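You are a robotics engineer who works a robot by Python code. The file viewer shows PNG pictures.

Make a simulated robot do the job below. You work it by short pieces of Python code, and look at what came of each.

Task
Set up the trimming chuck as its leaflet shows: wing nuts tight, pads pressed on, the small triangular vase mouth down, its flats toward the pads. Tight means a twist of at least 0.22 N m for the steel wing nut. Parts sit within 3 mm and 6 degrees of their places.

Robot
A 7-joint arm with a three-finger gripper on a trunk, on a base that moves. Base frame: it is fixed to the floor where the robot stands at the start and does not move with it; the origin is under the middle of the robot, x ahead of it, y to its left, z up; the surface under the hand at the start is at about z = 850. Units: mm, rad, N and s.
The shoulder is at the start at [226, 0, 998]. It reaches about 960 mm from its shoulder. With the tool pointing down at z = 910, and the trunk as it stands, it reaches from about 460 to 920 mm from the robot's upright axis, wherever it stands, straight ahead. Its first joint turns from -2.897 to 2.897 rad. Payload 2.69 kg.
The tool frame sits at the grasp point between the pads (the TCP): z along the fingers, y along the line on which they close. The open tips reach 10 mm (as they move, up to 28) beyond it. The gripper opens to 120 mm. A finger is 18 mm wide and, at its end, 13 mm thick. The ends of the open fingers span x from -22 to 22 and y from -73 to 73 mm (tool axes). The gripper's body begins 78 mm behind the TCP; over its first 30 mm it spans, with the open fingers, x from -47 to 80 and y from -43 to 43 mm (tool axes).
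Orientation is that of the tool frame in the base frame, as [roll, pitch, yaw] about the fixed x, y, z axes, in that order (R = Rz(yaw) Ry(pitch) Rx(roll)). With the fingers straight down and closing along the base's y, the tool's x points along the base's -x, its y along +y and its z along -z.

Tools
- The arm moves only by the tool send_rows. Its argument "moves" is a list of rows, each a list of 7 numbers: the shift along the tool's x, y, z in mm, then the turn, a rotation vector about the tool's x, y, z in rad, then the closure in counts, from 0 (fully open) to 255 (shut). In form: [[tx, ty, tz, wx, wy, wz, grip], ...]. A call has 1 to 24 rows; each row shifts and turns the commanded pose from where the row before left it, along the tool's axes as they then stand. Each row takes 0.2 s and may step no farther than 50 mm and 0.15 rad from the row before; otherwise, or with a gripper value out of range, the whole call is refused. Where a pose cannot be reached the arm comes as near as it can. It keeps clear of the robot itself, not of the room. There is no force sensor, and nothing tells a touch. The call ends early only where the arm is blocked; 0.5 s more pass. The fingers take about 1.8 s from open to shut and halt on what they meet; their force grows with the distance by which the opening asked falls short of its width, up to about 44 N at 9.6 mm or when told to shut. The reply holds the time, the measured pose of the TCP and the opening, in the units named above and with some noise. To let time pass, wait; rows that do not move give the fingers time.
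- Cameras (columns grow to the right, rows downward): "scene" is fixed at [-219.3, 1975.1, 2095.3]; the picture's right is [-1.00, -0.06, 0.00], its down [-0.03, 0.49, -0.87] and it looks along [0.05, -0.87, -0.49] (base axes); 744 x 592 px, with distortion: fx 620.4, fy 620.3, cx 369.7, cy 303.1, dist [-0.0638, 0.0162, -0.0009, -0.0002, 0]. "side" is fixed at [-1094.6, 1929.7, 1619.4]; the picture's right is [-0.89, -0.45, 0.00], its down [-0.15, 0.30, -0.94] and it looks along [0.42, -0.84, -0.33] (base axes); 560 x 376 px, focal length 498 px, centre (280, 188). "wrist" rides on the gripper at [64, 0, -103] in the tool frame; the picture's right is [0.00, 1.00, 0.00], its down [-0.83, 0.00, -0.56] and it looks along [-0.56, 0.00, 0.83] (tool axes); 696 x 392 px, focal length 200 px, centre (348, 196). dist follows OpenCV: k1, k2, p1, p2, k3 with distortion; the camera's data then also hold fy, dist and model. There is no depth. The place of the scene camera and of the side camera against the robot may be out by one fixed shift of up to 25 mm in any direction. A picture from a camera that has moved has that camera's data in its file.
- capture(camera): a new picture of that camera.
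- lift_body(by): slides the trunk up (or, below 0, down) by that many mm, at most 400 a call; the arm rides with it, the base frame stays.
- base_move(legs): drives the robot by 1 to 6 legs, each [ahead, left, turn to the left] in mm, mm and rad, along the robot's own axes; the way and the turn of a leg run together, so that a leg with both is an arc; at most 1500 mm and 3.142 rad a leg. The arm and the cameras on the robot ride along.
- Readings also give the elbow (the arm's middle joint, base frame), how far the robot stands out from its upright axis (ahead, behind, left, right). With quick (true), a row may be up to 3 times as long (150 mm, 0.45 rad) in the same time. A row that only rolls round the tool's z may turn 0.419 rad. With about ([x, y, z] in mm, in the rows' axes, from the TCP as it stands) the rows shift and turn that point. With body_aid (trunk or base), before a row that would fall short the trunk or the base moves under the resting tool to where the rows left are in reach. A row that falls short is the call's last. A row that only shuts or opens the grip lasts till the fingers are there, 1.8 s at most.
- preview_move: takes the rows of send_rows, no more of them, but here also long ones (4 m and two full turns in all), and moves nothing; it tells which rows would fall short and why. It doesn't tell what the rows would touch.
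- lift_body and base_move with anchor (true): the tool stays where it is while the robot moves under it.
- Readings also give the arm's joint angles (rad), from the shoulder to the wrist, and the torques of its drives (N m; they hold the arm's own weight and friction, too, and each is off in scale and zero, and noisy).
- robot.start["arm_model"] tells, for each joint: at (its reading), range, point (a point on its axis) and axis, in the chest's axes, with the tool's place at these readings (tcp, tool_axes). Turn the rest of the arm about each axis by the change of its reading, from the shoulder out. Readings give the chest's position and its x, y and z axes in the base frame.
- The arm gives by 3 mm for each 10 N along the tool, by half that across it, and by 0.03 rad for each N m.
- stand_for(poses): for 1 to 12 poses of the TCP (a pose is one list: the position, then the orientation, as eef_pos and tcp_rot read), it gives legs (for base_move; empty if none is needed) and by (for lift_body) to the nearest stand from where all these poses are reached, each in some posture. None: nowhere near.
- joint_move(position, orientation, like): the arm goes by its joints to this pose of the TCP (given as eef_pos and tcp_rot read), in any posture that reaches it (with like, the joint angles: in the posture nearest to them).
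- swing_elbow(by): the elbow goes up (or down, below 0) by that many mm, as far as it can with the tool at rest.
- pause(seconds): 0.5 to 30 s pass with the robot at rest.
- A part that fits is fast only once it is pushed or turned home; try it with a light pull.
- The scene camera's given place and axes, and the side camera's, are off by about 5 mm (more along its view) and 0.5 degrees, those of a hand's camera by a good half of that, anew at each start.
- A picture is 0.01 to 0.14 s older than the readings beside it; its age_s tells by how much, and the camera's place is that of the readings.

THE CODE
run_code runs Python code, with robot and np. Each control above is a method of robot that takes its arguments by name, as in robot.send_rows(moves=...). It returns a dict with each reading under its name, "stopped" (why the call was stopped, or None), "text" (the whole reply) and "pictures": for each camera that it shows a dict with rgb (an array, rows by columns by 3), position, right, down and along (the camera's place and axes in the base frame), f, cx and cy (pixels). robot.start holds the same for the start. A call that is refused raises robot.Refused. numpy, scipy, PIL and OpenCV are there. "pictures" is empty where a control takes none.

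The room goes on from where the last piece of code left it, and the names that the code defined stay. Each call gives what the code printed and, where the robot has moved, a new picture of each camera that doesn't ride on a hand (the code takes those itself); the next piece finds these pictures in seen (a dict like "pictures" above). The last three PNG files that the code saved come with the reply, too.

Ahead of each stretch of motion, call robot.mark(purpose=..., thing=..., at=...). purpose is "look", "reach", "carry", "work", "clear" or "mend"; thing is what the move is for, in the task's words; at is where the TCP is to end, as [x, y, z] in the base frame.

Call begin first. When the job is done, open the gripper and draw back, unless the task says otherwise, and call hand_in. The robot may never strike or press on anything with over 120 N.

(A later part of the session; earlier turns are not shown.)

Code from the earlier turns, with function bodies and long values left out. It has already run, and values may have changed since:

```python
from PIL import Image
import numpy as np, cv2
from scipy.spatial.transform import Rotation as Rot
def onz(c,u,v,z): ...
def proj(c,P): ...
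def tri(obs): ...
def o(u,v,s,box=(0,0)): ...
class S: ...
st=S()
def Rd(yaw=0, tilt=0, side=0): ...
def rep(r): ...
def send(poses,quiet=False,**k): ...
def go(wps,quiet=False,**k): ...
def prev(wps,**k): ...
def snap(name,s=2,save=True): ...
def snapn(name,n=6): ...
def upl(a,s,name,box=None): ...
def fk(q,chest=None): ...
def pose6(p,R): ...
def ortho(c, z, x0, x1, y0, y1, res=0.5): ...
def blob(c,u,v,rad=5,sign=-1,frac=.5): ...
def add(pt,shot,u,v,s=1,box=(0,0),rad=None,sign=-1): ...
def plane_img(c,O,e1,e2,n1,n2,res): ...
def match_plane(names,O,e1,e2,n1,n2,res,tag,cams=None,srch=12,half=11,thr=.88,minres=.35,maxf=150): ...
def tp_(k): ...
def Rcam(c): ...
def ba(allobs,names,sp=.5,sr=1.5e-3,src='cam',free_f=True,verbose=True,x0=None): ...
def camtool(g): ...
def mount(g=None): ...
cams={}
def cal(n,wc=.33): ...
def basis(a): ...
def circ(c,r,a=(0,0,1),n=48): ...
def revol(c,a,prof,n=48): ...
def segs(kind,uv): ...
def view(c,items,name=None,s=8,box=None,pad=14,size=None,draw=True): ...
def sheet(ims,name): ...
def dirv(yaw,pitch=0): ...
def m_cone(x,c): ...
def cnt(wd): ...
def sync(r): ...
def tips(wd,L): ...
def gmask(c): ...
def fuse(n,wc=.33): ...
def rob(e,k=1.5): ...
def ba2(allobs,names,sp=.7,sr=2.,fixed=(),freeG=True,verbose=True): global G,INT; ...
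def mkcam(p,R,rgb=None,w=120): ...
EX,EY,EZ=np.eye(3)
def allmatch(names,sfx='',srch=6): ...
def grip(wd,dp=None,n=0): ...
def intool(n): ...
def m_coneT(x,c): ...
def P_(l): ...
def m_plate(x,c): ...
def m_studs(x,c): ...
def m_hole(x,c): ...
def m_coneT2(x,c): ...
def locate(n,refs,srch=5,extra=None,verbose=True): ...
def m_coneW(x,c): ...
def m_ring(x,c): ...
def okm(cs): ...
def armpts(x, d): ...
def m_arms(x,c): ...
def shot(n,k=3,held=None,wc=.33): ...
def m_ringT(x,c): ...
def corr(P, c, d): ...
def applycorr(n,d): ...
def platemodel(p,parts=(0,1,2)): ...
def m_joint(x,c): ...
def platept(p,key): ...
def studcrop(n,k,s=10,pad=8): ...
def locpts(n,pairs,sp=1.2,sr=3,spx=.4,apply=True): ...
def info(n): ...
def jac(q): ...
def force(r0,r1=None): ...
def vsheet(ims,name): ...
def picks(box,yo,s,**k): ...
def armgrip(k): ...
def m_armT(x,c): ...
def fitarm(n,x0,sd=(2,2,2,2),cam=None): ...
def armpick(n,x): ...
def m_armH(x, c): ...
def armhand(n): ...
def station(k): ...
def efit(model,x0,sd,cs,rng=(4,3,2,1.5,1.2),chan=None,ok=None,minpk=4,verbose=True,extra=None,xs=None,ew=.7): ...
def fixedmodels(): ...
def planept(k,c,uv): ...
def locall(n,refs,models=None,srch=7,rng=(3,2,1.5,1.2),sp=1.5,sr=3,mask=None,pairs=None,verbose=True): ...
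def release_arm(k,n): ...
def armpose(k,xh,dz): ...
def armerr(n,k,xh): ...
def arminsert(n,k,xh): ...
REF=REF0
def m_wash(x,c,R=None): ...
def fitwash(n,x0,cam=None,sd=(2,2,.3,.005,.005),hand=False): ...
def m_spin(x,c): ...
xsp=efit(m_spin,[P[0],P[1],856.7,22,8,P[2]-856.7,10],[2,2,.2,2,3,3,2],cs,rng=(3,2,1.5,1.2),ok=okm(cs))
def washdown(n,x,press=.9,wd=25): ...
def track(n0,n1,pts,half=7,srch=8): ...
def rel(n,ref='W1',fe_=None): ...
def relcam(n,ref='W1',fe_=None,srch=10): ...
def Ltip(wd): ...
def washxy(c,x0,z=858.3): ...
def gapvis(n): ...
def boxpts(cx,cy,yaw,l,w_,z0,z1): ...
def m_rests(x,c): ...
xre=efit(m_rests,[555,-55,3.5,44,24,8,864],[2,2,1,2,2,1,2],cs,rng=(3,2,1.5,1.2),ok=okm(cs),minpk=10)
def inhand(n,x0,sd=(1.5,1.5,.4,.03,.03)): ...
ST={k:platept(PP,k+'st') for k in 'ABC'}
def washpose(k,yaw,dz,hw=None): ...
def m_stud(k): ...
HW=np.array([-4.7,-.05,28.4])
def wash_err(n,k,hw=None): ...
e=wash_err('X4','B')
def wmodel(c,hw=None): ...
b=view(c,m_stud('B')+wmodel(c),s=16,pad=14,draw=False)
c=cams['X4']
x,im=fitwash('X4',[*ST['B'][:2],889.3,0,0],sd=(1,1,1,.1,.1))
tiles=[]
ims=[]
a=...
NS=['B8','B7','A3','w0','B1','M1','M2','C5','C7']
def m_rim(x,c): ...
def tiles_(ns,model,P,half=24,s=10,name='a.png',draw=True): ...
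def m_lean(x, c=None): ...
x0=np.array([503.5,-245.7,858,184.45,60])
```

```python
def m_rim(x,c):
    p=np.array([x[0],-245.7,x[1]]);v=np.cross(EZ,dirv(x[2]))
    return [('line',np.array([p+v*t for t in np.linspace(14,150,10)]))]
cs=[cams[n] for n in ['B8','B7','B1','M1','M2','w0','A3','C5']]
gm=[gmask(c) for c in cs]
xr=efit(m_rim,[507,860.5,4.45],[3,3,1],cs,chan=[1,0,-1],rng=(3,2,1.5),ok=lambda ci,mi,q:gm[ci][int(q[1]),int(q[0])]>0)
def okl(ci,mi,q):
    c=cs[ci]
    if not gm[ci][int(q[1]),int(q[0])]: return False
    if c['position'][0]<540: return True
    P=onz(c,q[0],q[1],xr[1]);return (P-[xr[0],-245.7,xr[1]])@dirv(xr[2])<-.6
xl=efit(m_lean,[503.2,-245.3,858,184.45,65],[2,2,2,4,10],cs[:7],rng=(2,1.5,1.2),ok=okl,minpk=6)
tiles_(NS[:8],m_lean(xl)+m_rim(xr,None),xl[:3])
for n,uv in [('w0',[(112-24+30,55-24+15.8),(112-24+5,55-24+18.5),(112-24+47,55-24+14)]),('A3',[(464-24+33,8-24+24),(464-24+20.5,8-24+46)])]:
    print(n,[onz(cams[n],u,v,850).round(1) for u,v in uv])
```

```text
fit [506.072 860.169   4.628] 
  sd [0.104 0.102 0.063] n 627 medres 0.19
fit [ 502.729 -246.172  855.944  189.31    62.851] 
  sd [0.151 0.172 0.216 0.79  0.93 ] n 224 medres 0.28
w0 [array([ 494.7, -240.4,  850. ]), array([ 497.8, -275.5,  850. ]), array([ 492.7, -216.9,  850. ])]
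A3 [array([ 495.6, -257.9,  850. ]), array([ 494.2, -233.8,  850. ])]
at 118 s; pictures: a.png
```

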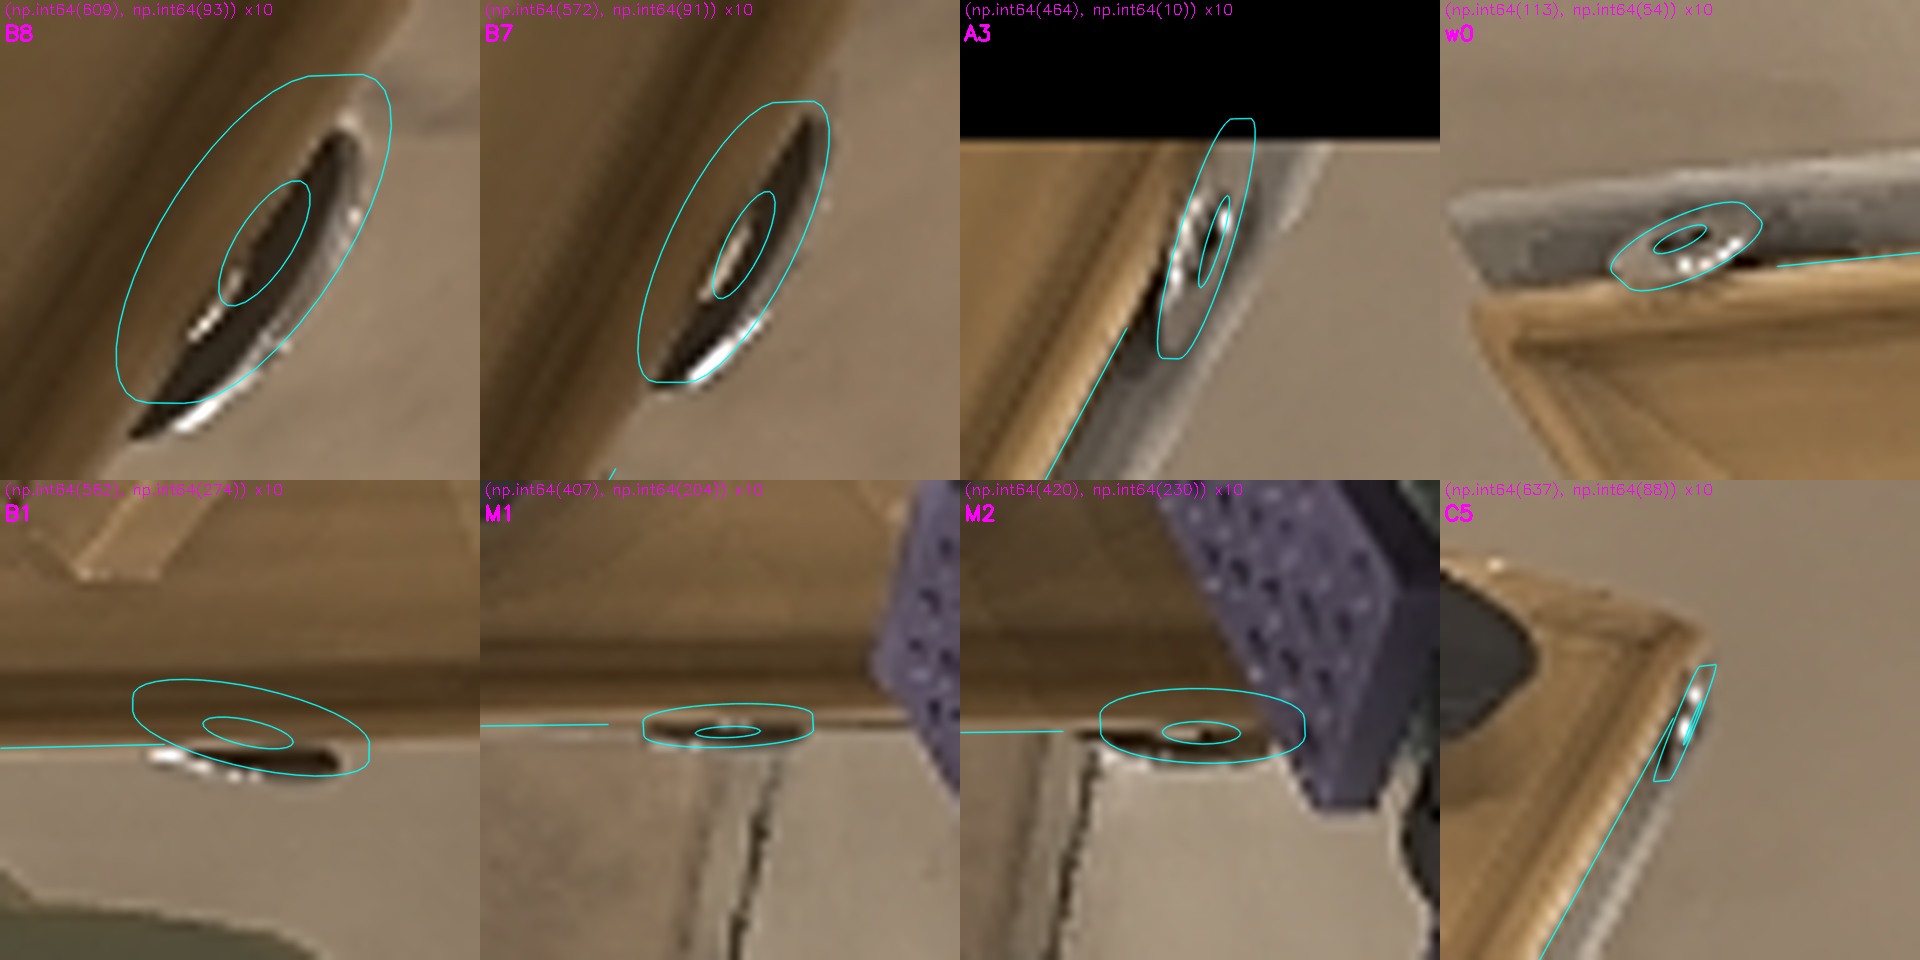

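```python
def seenin(P,minf=20):
    L=[]
    for n,cc in cams.items():
        d=(P-cc['position'])@cc['along']
        if d<minf: continue
        u=proj(cc,P)
        if 8<u[0]<688 and 8<u[1]<384 and gmask({**cc,'held':None})[int(u[1]),int(u[0])]: L.append((round(d),n,u.round()))
    L.sort(key=lambda t:t[0]);return L
print(seenin(np.array([891.3,-201.6,858]))[:14]);print(seenin(np.array([920,-160,865]))[:14])
for P,y in [([891,-201,885],94.45),([891,-201,885],184),([920,-160,893],94.45)]:
    print(robot.stand_for(poses=[[*P,*Rot.from_matrix(Rd(y)).as_euler('xyz')]]))
prev([(st.p+[0,0,60],None,None),([880,-200,1000],Rd(94.45),None),([891,-201,885],None,None)])
upl(cams['B7']['rgb'],2.5,'a.png');upl(cams['B13']['rgb'],2.5,'b.png')
```

```text
[(149, 'B7', array([ 38., 111.])), (343, 'B13b', array([ 39., 340.])), (343, 'B14', array([ 39., 341.])), (353, 'B13a', array([ 49., 333.])), (371, 'B13', array([ 63., 320.])), (487, 'C9', array([444.,  18.])), (489, 'C8', array([442.,  19.])), (491, 'C7', array([442.,  20.])), (492, 'C6', array([441.,  22.])), (510, 'C5', array([438.,  32.]))]
[(165, 'B7', array([ 29., 163.])), (312, 'L1', array([ 26., 122.])), (355, 'B13b', array([ 72., 353.])), (355, 'B14', array([ 72., 353.])), (366, 'B13a', array([ 80., 345.])), (383, 'B13', array([ 92., 332.])), (480, 'C9', array([424.,  14.])), (482, 'C8', array([422.,  15.])), (484, 'C7', array([422.,  16.])), (485, 'C6', array([422.,  18.])), (503, 'C5', array([420.,  28.]))]
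{'stopped': None, 'text': 'legs: [[150.0, 0.0, 0.0]]\nby: 0.0', 'legs': [[150.0, 0.0, 0.0]], 'by': 0.0, 'pictures': {}}
{'stopped': None, 'text': 'legs: [[150.0, 0.0, 0.0]]\nby: 0.0', 'legs': [[150.0, 0.0, 0.0]], 'by': 0.0, 'pictures': {}}
{'stopped': None, 'text': 'legs: [[150.0, -75.0, 0.0]]\nby: 0.0', 'legs': [[150.0, -75.0, 0.0]], 'by': 0.0, 'pictures': {}}
every row is in reach
at 118 s; pictures: scene, side, a.png, b.png
```

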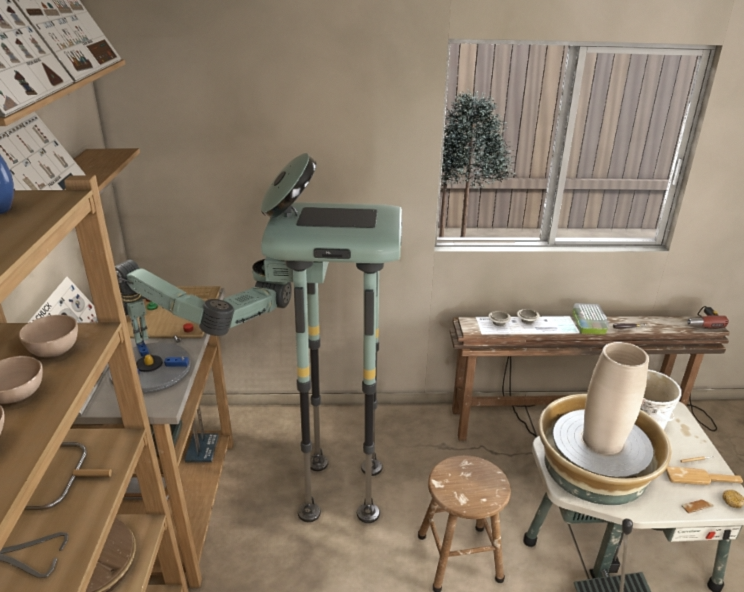

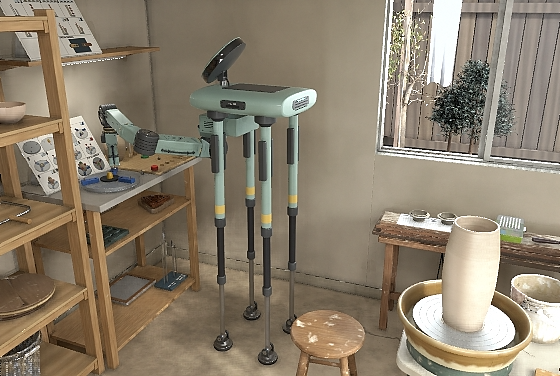

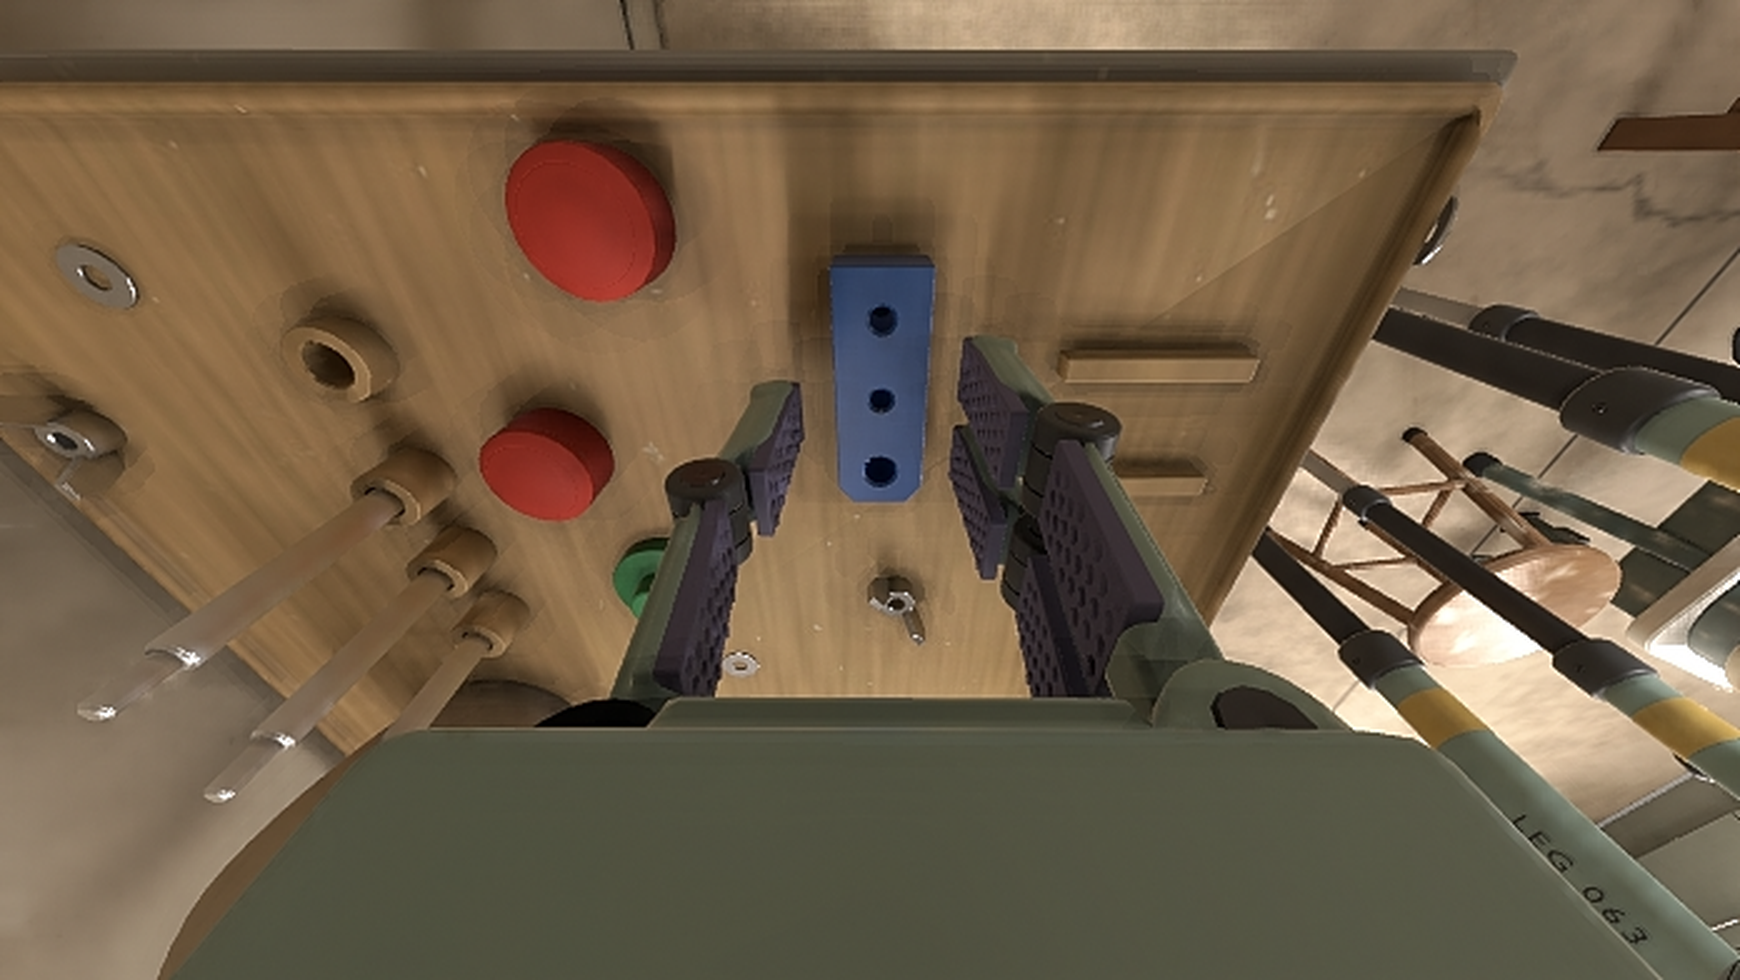

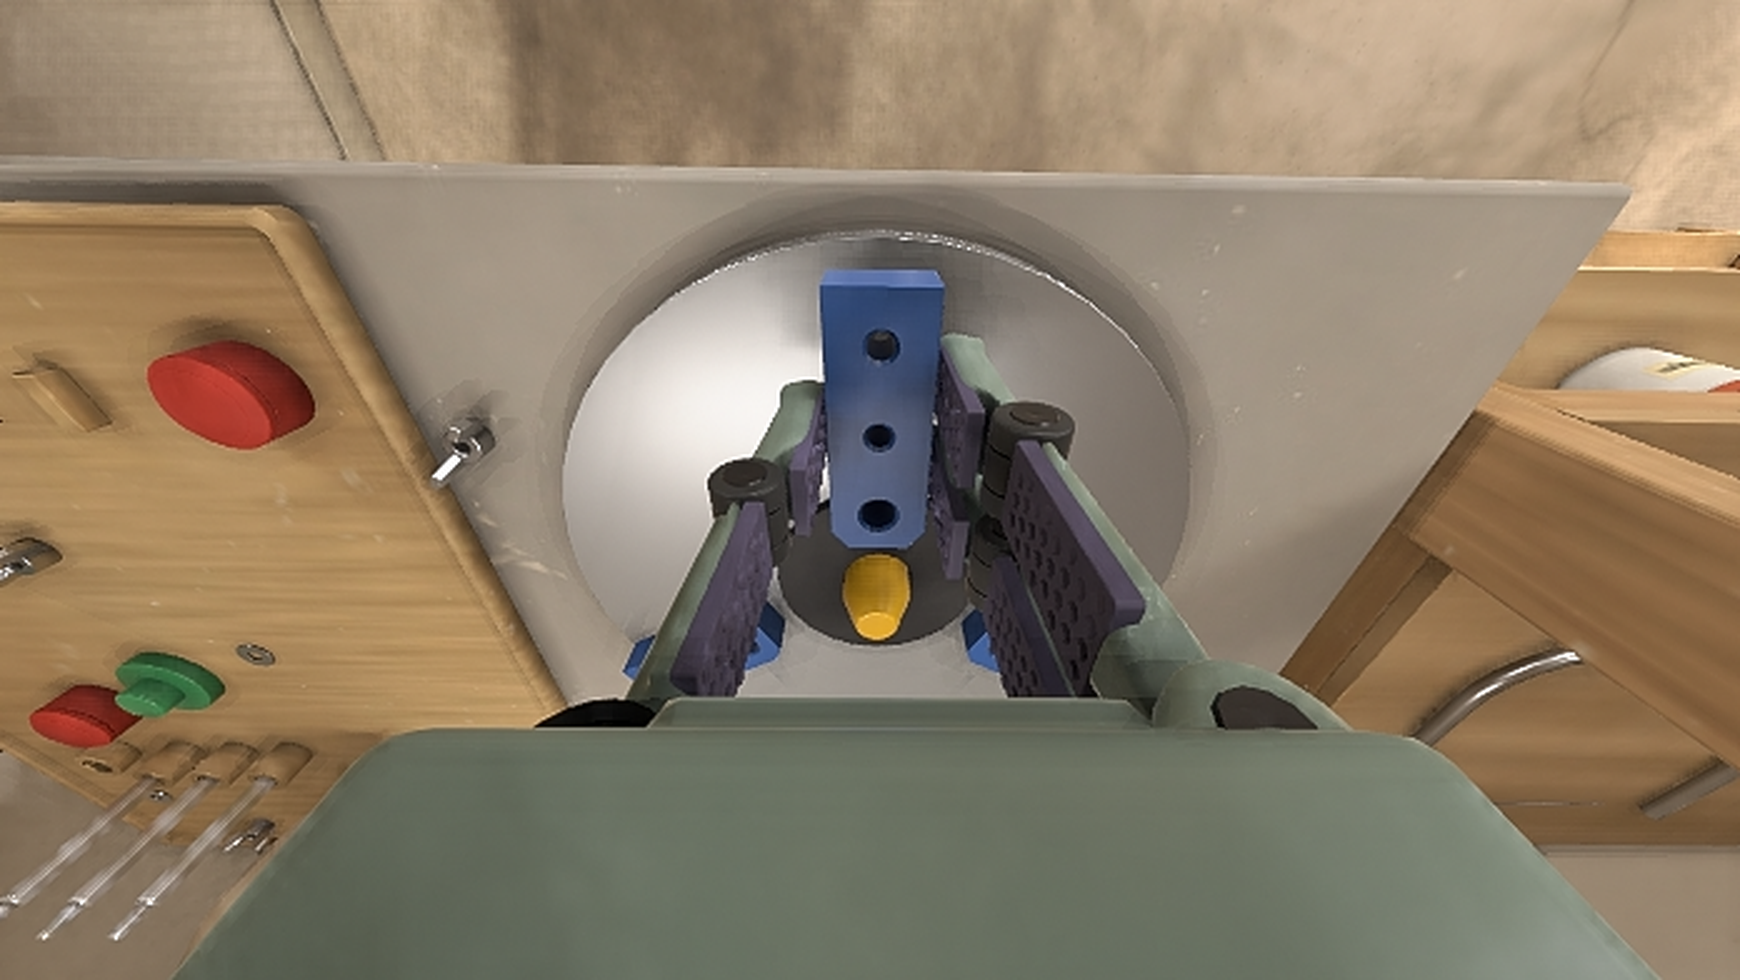

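```python
upl(seen['scene']['rgb'],5,'a.png',(0,60,300,380));upl(seen['side']['rgb'],6,'b.png',(0,0,260,220))
prev([(st.p+[0,0,60],None,None),([900,-160,1000],Rd(94.45),None),([920,-160,890],None,None)])
```

```text
would fall short: row 14 (row 14: the arm is stretched; short by 9.0 mm and 0.017 rad; another posture of the arm reaches the last pose; with body_aid the robot looks for a place from which the rows are in reach)
at 118 s; pictures: scene, side, a.png, b.png
```

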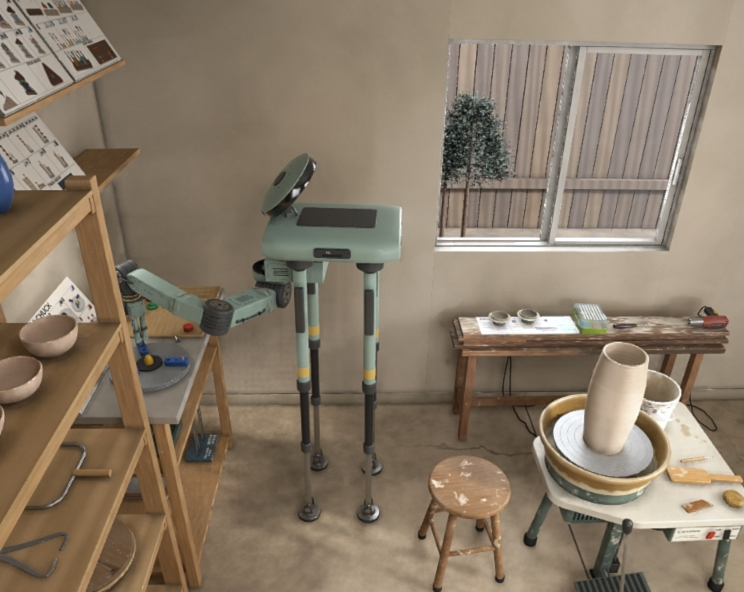

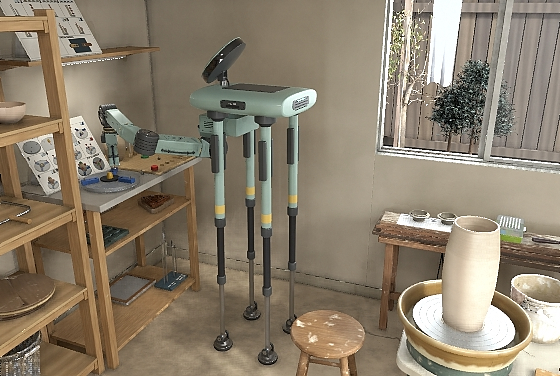

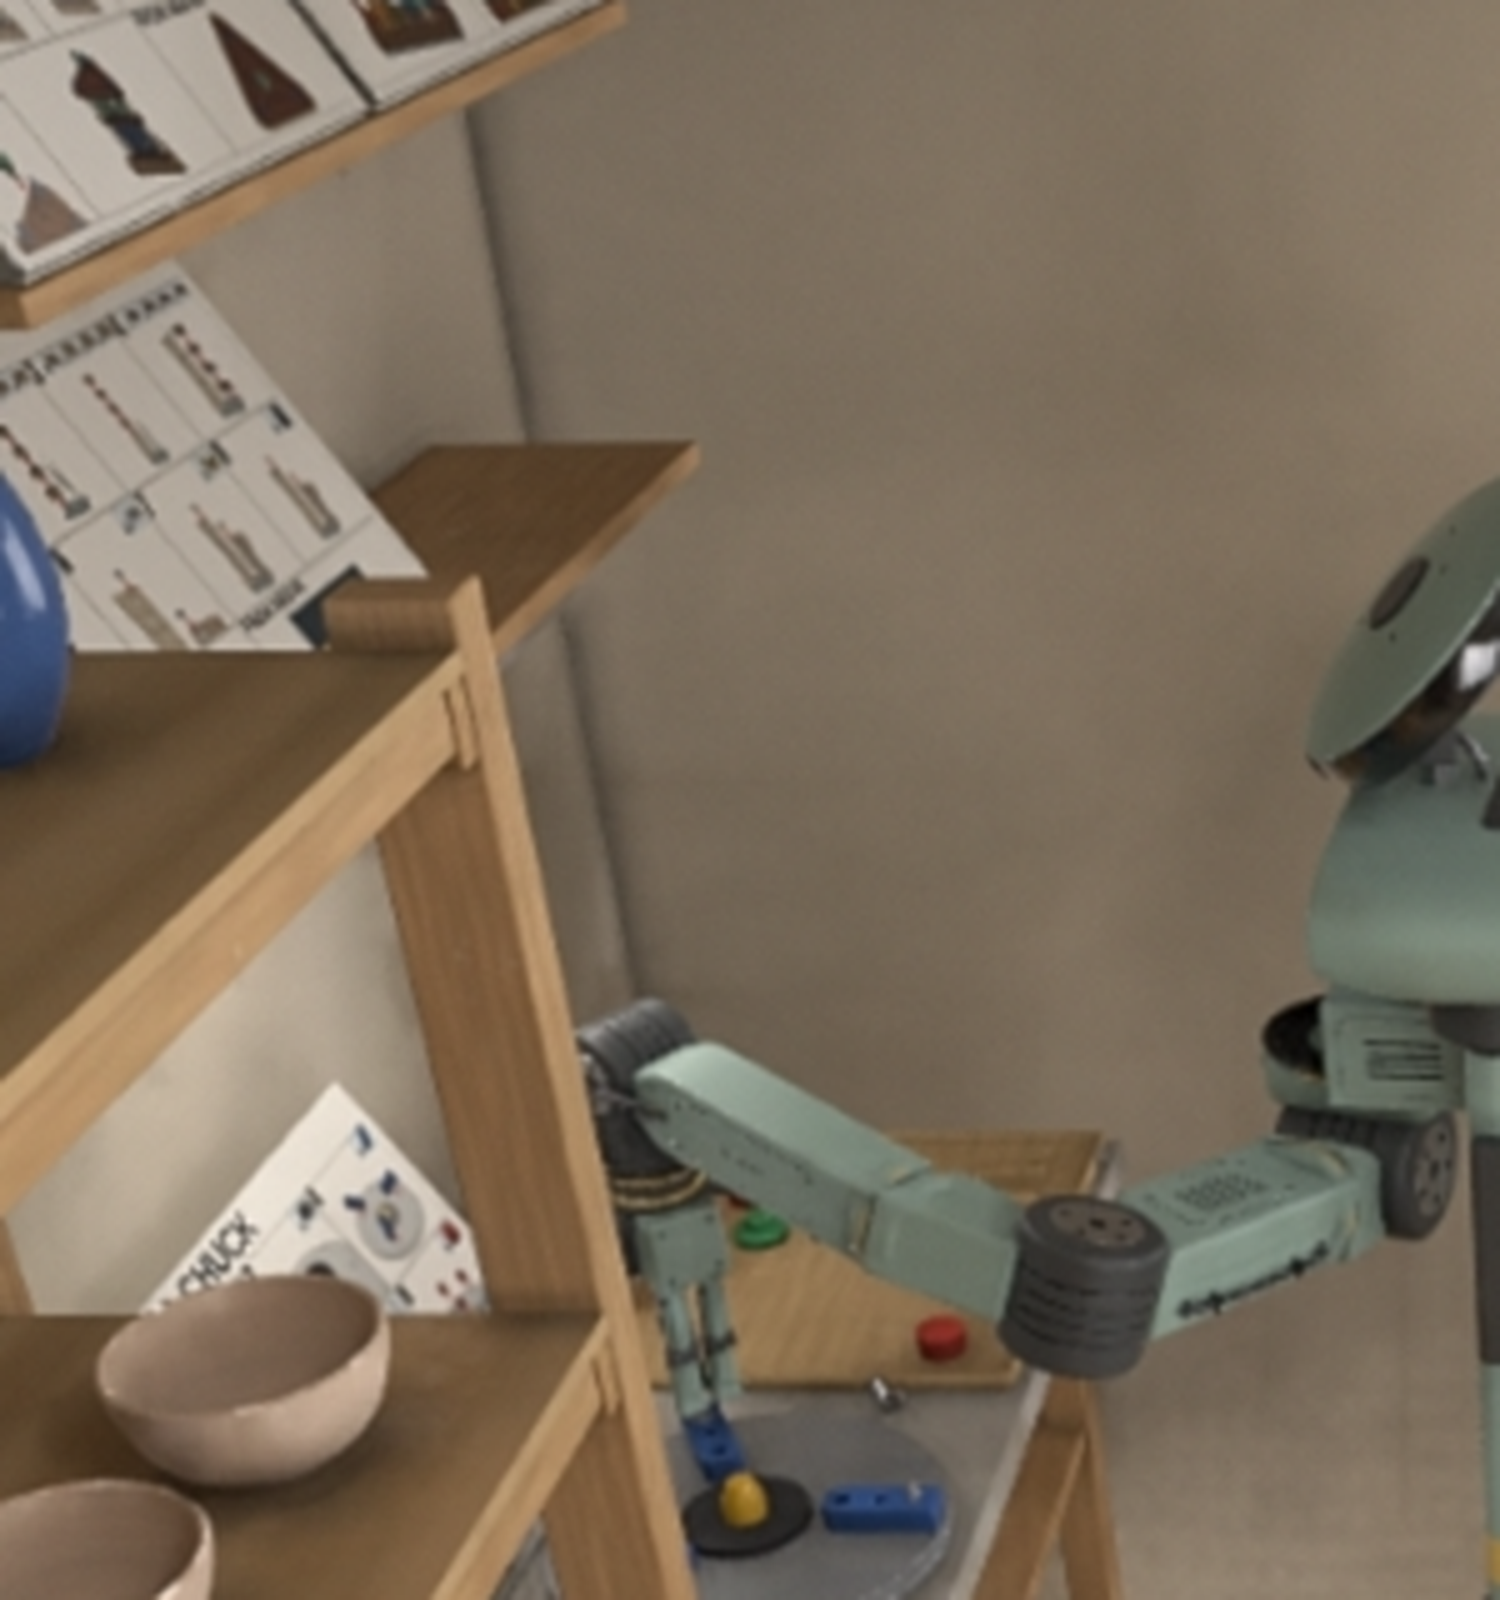

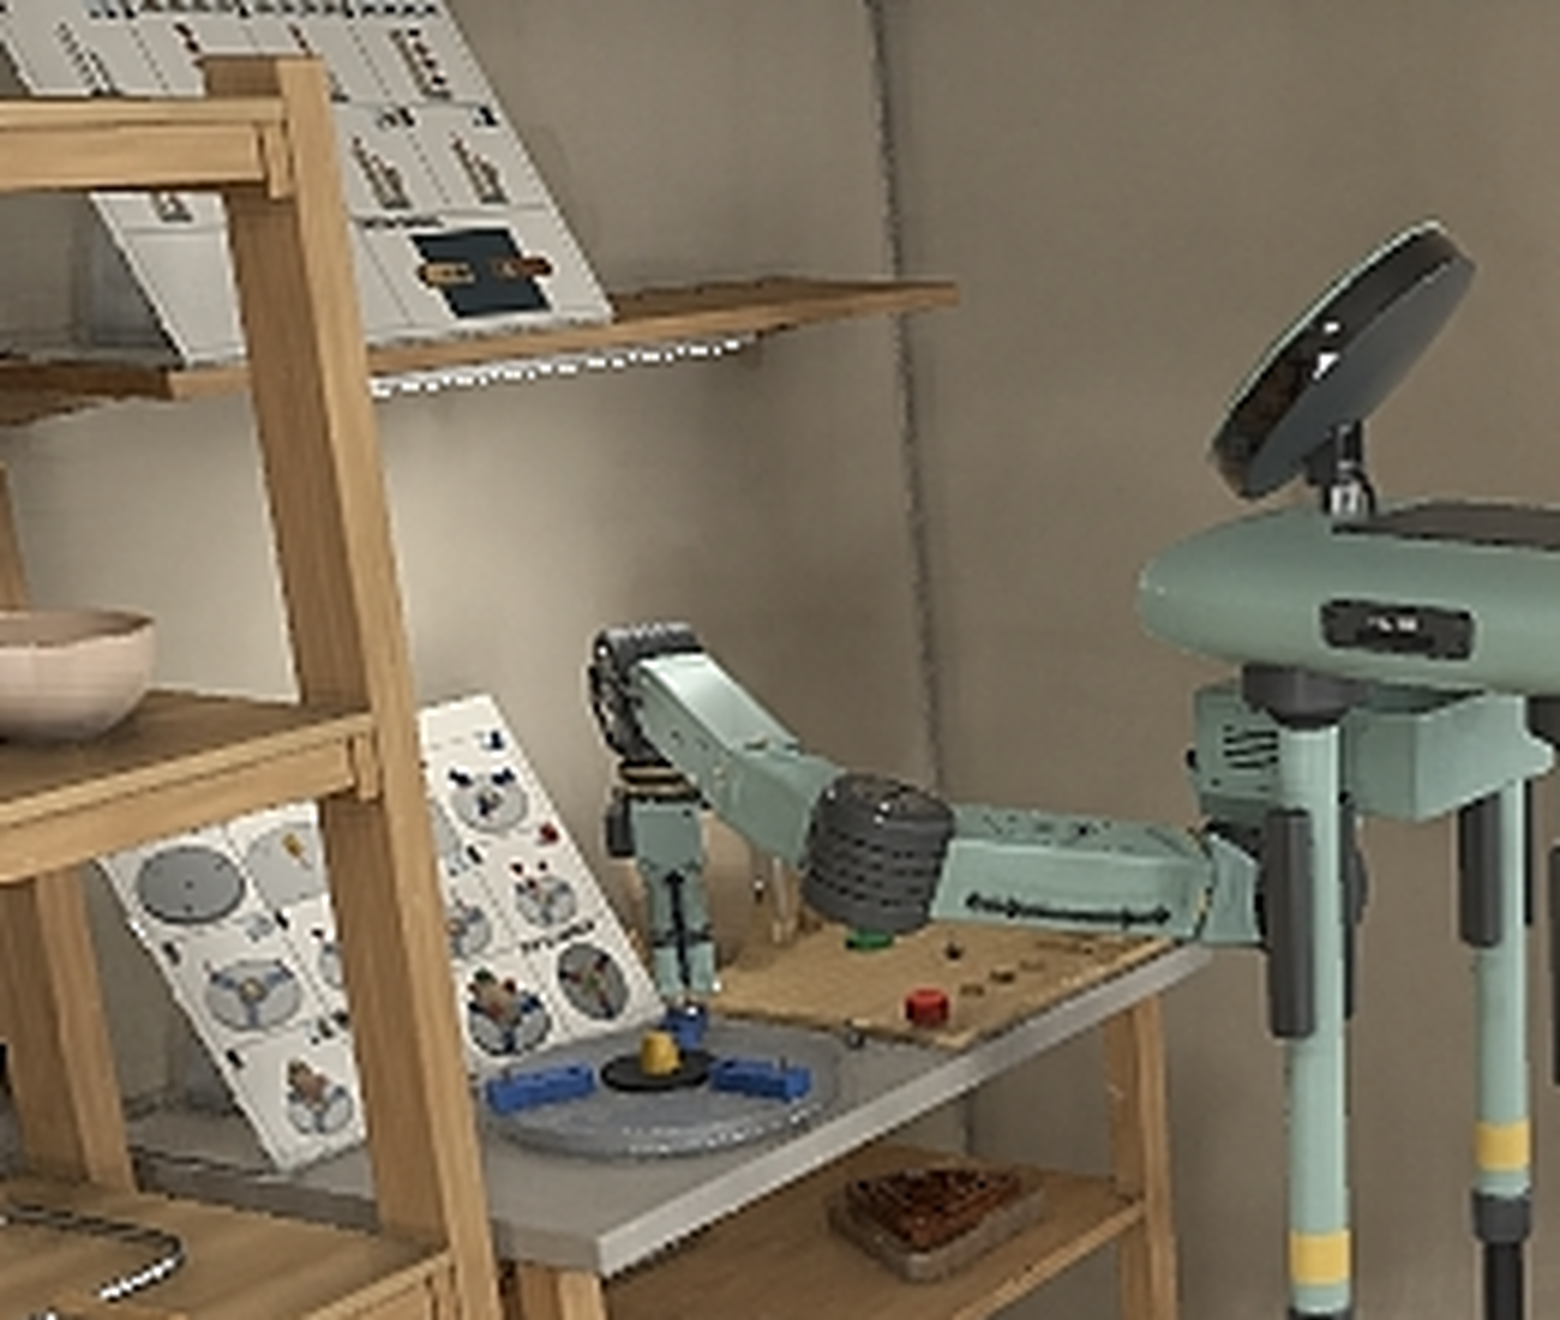

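```python
sc,sd_=seen['scene'],seen['side']
def T2(a,b): return tri([(sc,*o(*a,5,(0,60))),(sd_,*o(*b,6))])
print('shelf front far corner top',T2((696,442),(958,283)))
print('shelf back far corner top',T2((430,447),(772,277)))
print('wrist top',T2((650,1000),(650,625)), 'tcp',st.p)
print('cone top',T2((740,1478),(657,1037)))
print('bench corner',T2((1118,1142),(1212,945)))
upl(cams['X0']['rgb'],1,'a.png')
# rods from B7, w0, B13
b7=cams['B7'];w0_=cams['w0'];b13=cams['B13']
print('rod tops',tri([(b7,*o(95,712,2.5)),(w0_,*o(588,673,2.5))]),tri([(b7,*o(219,795,2.5)),(w0_,*o(638,672,2.5)),(b13,*o(42,936,2.5))]),tri([(w0_,*o(685,670,2.5)),(b13,*o(114,937,2.5))]))
for n in ['X3','L1','C1','M4','B0','B11']:
    print(n,proj(cams[n],[835,25,1010]).round(),proj(cams[n],[835,25,857]).round())
```

```text
shelf front far corner top (array([ 840.645, -399.333, 1431.821]), [array([-0.7,  1.4]), array([ 0.6, -1. ])])
shelf back far corner top (array([1053.721, -380.005, 1432.243]), [array([-0.7,  1.4]), array([ 0.6, -1. ])])
wrist top (array([ 683.904,  184.363, 1214.625]), [array([-1.5,  3.2]), array([ 1.4, -2.1])]) tcp [663.838 205.15  932.92 ]
cone top (array([644.785, 269.695, 898.96 ]), [array([-0.8,  1.6]), array([ 0.8, -1.1])])
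bench corner (array([ 555.566, -357.243,  828.097]), [array([-0.9,  1.9]), array([ 0.9, -1.3])])
rod tops (array([ 821.032, -138.53 ,  953.716]), [array([ 2.3, -0.8]), array([-0.2,  0.4])]) (array([ 817.6  , -102.601,  953.603]), [array([ 2.2, -1.1]), array([-0.7, -0.4]), array([0.5, 1.3])]) (array([815.66 , -67.959, 952.975]), [array([-0.2, -0.4]), array([0.2, 0.7])])
X3 [-348.  248.] [ 99. 130.]
L1 [  5. 176.] [101.  73.]
C1 [790. 364.] [625. 199.]
M4 [-276.  448.] [ 2230. -1107.]
B0 [420. 535.] [ 249. -595.]
B11 [-1255.   328.] [170.  91.]
at 118 s; pictures: a.png
```

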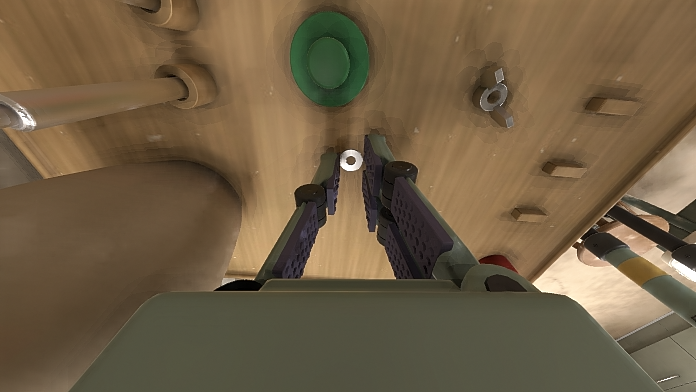

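```python
prev([(st.p+[0,0,50],None,None),([690,-60,985],Rd(70),None),([800,-215,950],Rd(85),None),([905,-180,920],None,None),([920,-160,890],None,None)])
W2=np.array([891.3,-201.6,858.3]);R2=Rd(85)
p2=W2-R2@np.array([-5.5,0,28.0]);print(p2)
wps=[(st.p+[0,0,40],None,None),([690,-60,975],Rd(65),None),([790,-212,950],R2,cnt(22)),(p2+[-5,0,30],None,None),(p2+[0,0,10],None,None)]
prev(wps)
robot.mark(purpose='reach',thing='washer',at=[float(v) for v in p2])
r=go(wps,step=45,blend=60)
c=shot('Y0');info('Y0');upl(c['rgb'],2.5,'a.png')
```

```text
every row is in reach
[ 890.821 -207.079  886.3  ]
every row is in reach
t 121.7 pos [887.9, -207.3, 895.4] err [-2.921 -0.221 -0.9  ] rot err [-6.  4. -4.] w 21.7 stop None
   q [-0.017, 1.81, 1.698, 0.627, 1.321, 1.691, 1.051] tq [0.04, 23.05, -5.43, -3.69, 0.02, 0.12, -0.12] elbow [581.1, -29.2, 1077.0]
Y0 tp [ 888.9  -206.75  895.47] vs cmd [-1.92  0.33 -0.83] [-4.2  2.1 -1.5] vs tcp [1.  0.6 0.1] vs cam [ 0.9 -0.9  0.8]
at 122 s; pictures: scene, side, a.png
```

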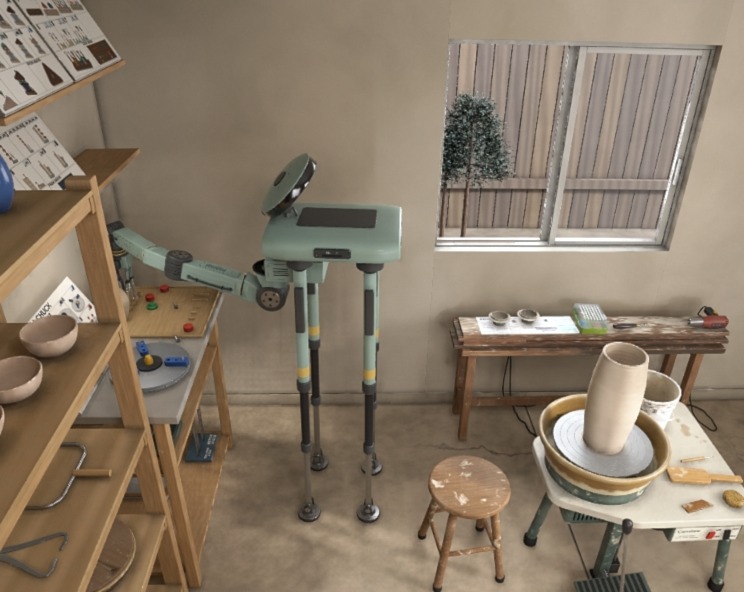

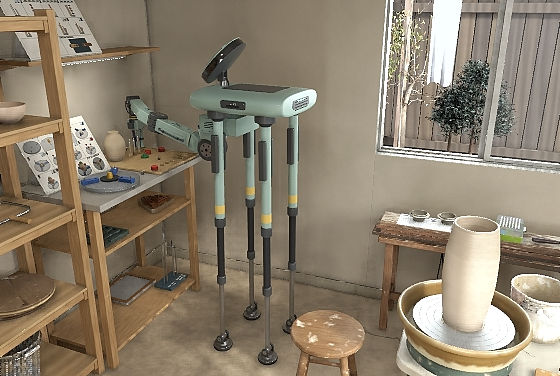

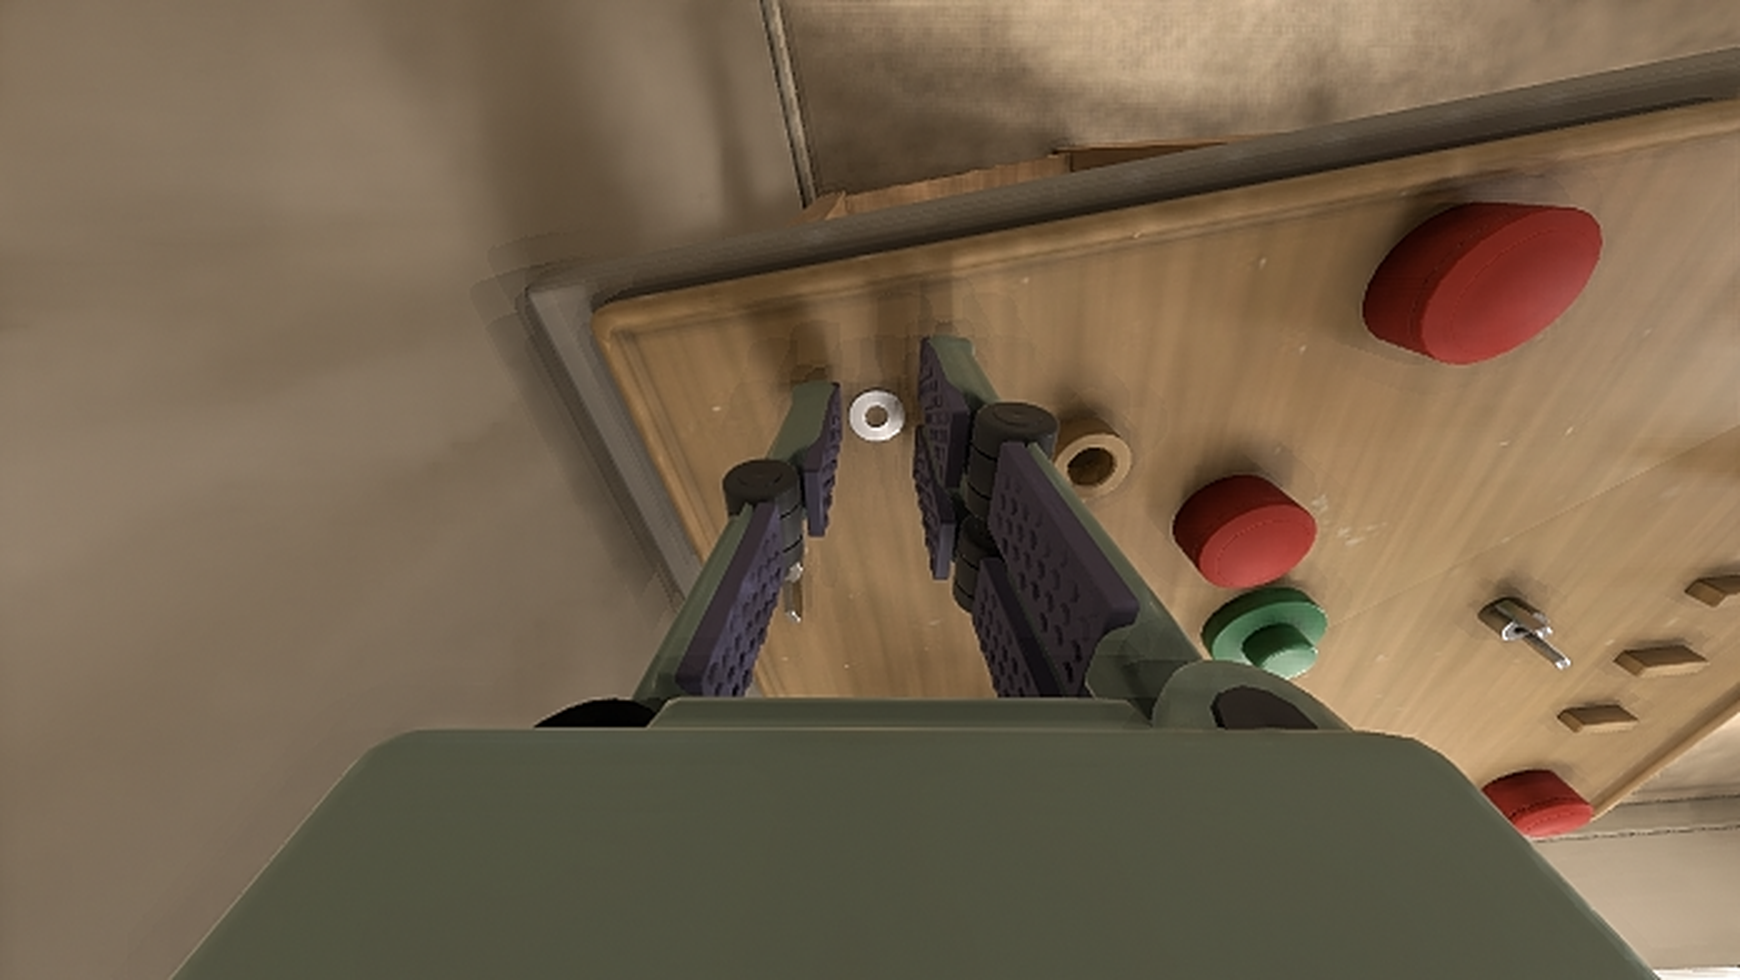

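```python
locall('Y0',[],models=m_spin(xsp,None)+m_rests(xre,None))
c=cams['Y0'];q=onz(c,*o(876,415,2.5),858.3);print(q)
x,im=fitwash('Y0',[*q,0,0],sd=(2,2,.3,.005,.005));print(c['tR'].T@(x[:3]-c['tp']));W2=x[:3].copy()
c1=cams['X1']
print([onz(c1,*o(u,v,2.5),864.7).round(1) for u,v in [(10,203),(45,203),(228,440),(207,203),(243,203),(375,440)]])
def m_bars(x,c):
    L=[];v=np.cross(EZ,dirv(x[2]))
    for k in(-.5,.5):
        B=boxpts(x[0]+k*x[3]*v[0],x[1]+k*x[3]*v[1],x[2],x[4],x[5],856.7,x[6]);L+=[('hull',B),('loop',B[:4])]
    return L
cs=[cams[n] for n in ['X1','X2','B7','B8']];gm=[gmask(c) for c in cs]
P0=onz(c1,*o(25,203,2.5),864.7);P1=onz(c1,*o(366,440,2.5),864.7);print(P0,P1)
xb=efit(m_bars,[*((P0+P1)/2)[:2],4.45,40,60,8,864.7],[3,3,1,4,4,1,2],cs,ok=lambda ci,mi,q:gm[ci][int(q[1]),int(q[0])]>0)
ims=[view(c,m_bars(xb,None),size=900) for c in (cs[0],cs[2])]
H=max(i.shape[0] for i in ims);Image.fromarray(np.hstack([np.pad(i,((0,H-i.shape[0]),(0,0),(0,0))) for i in ims])).save('a.png');Image.fromarray(im).save('b.png')
```

```text
matches 0 pts-only d [0. 0. 0. 0. 0. 0.] joint d [-0.46 -0.65  0.14 -0.01  0.08  0.43] med None
Y0 tp [ 888.44 -207.39  895.61] vs cmd [-2.38 -0.31 -0.69] [-4.2  2.2 -1.1] vs tcp [ 0.5 -0.1  0.2] vs cam [ 0.4 -1.5  0.9]
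[ 889.474 -201.859  858.3  ]
fit [ 889.402 -201.377  858.196    0.       0.001] 
  sd [0.109 0.204 0.295 0.005 0.005] n 97 medres 0.29
[-6.241 -0.494 37.382]
[array([ 540. , -208. ,  864.7]), array([ 539.3, -200.3,  864.7]), array([ 598.7, -197.5,  864.7]), array([ 536.4, -164.3,  864.7]), array([ 535.8, -156.3,  864.7]), array([ 595.2, -155.1,  864.7])]
[ 539.703 -204.707  864.7  ] [ 595.366 -157.677  864.7  ]
fit [ 566.736 -180.299    4.535   44.308   59.612    6.5    865.42 ] 
  sd [0.035 0.024 0.04  0.027 0.07  0.029 0.023] n 2466 medres 0.1
at 122 s; pictures: a.png, b.png
```

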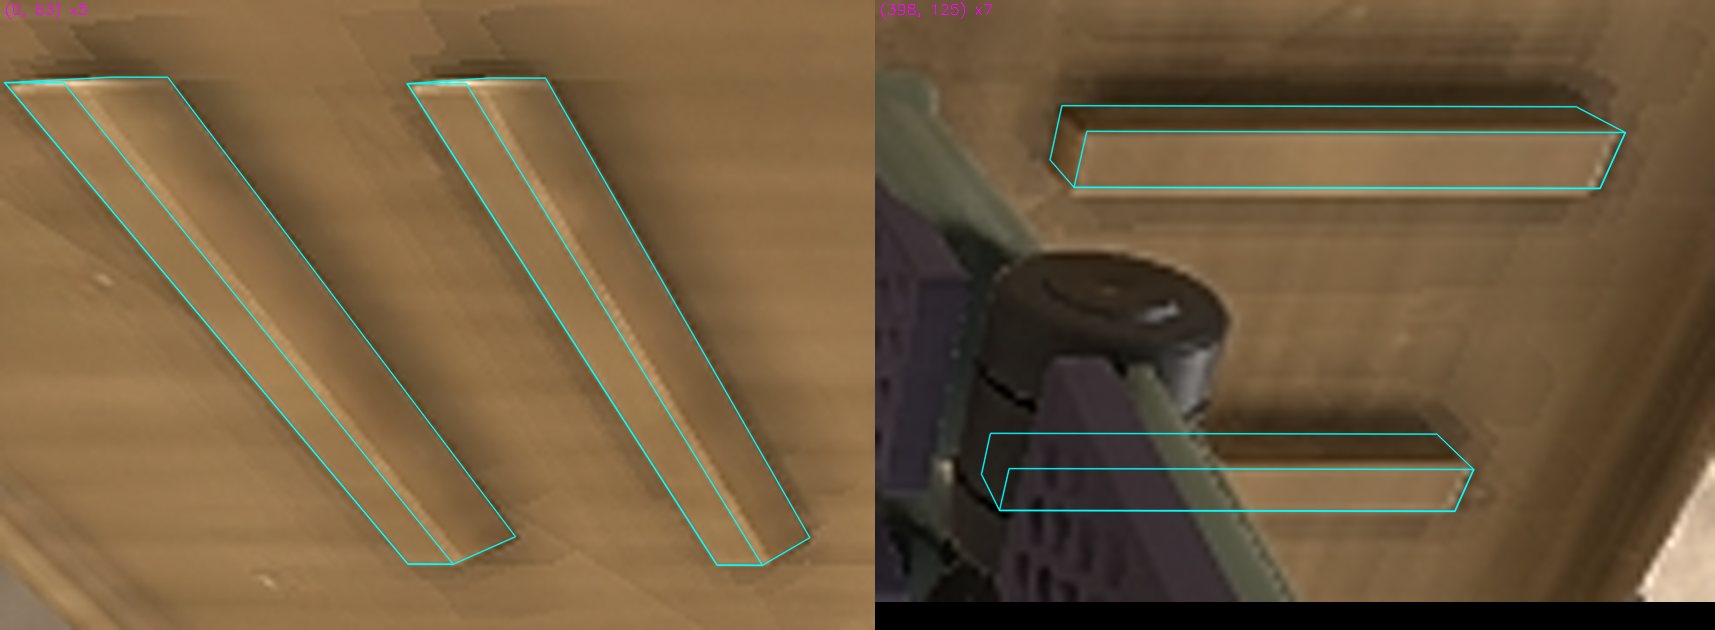

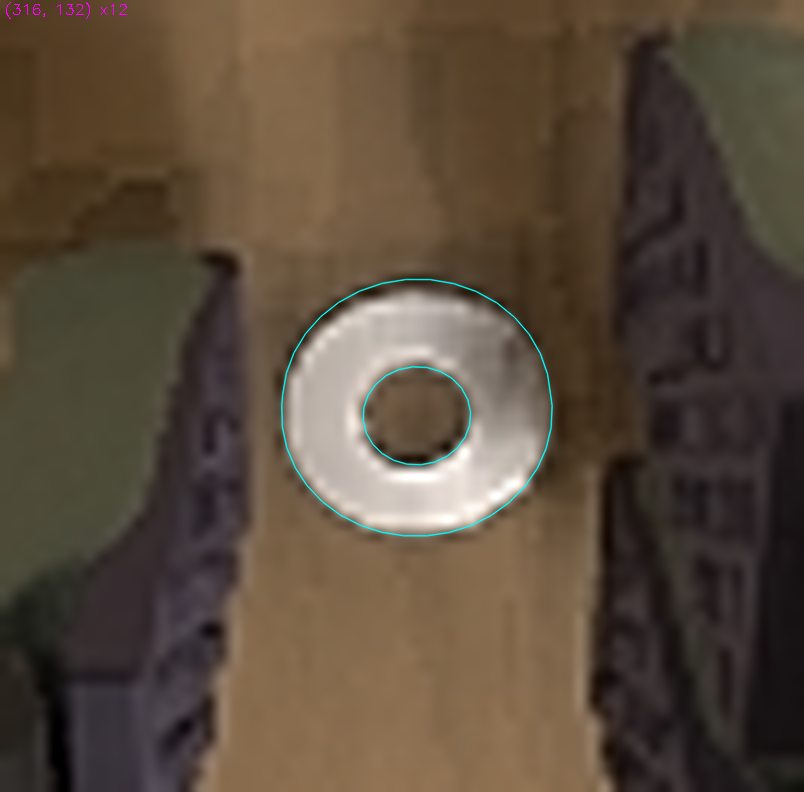

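```python
r_free=st.last
robot.mark(purpose='reach',thing='washer',at=[float(v) for v in st.p+[0,0,-12]])
q=st.p+st.R@np.array([-.6,-.45,0])+[0,0,-12.0]
r=go([(q,None,None)],step=6)
force(r_free)
c=shot('Y1');x,im=fitwash('Y1',W2.tolist()+[0,0],sd=(2,2,.3,.005,.005));print(c['tR'].T@(x[:3]-c['tp']));info('Y1')
r=send([(q,st.R,220)]*2)
c=shot('Y2');x,im=fitwash('Y2',x,sd=(2,2,.3,.005,.005));print(c['tR'].T@(x[:3]-c['tp']));info('Y2')
Image.fromarray(im).save('b.png')
```

```text
t 122.8 pos [889.9, -206.5, 886.0] err [-1.421  0.021  1.7  ] rot err [-6.  2. -4.] w 21.7 stop None
   q [-0.017, 1.798, 1.702, 0.632, 1.328, 1.677, 1.049] tq [-0.06, 21.51, -4.62, -4.03, 0.06, 0.36, -0.1] elbow [579.4, -28.9, 1074.7]
  force on hand [ 0.6 -0.9  2.2] dtq [-0.1  -1.54  0.81 -0.34  0.04  0.24  0.02]
fit [ 890.048 -200.26   858.122    0.       0.001] 
  sd [0.112 0.205 0.295 0.005 0.005] n 93 medres 0.23
[-6.081  0.946 27.521]
Y1 tp [ 890.5  -206.29  885.67] vs cmd [-0.82  0.23  1.37] [-3.9  1.9 -2.1] vs tcp [ 0.6  0.2 -0.3] vs cam [ 0.2 -0.4 -1. ]
t 123.5 pos [889.8, -206.3, 886.2] err [-1.521  0.221  1.9  ] rot err [-6.  2. -2.] w 16.8 stop None
   q [-0.019, 1.798, 1.7, 0.634, 1.326, 1.677, 1.047] tq [0.81, 20.78, -4.8, -3.77, -0.08, 0.26, -0.07] elbow [575.1, -26.4, 1075.3]
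fit [ 890.76  -200.432  858.057    0.       0.001] 
  sd [0.128 0.198 0.296 0.005 0.005] n 78 medres 0.21
[-5.84   0.107 27.759]
Y2 tp [ 890.4  -206.15  885.84] vs cmd [-0.92  0.37  1.54] [-3.8  1.8 -1.3] vs tcp [ 0.6  0.1 -0.4] vs cam [ 0.3 -0.5 -1.2]
at 124 s; pictures: scene, side, b.png
```

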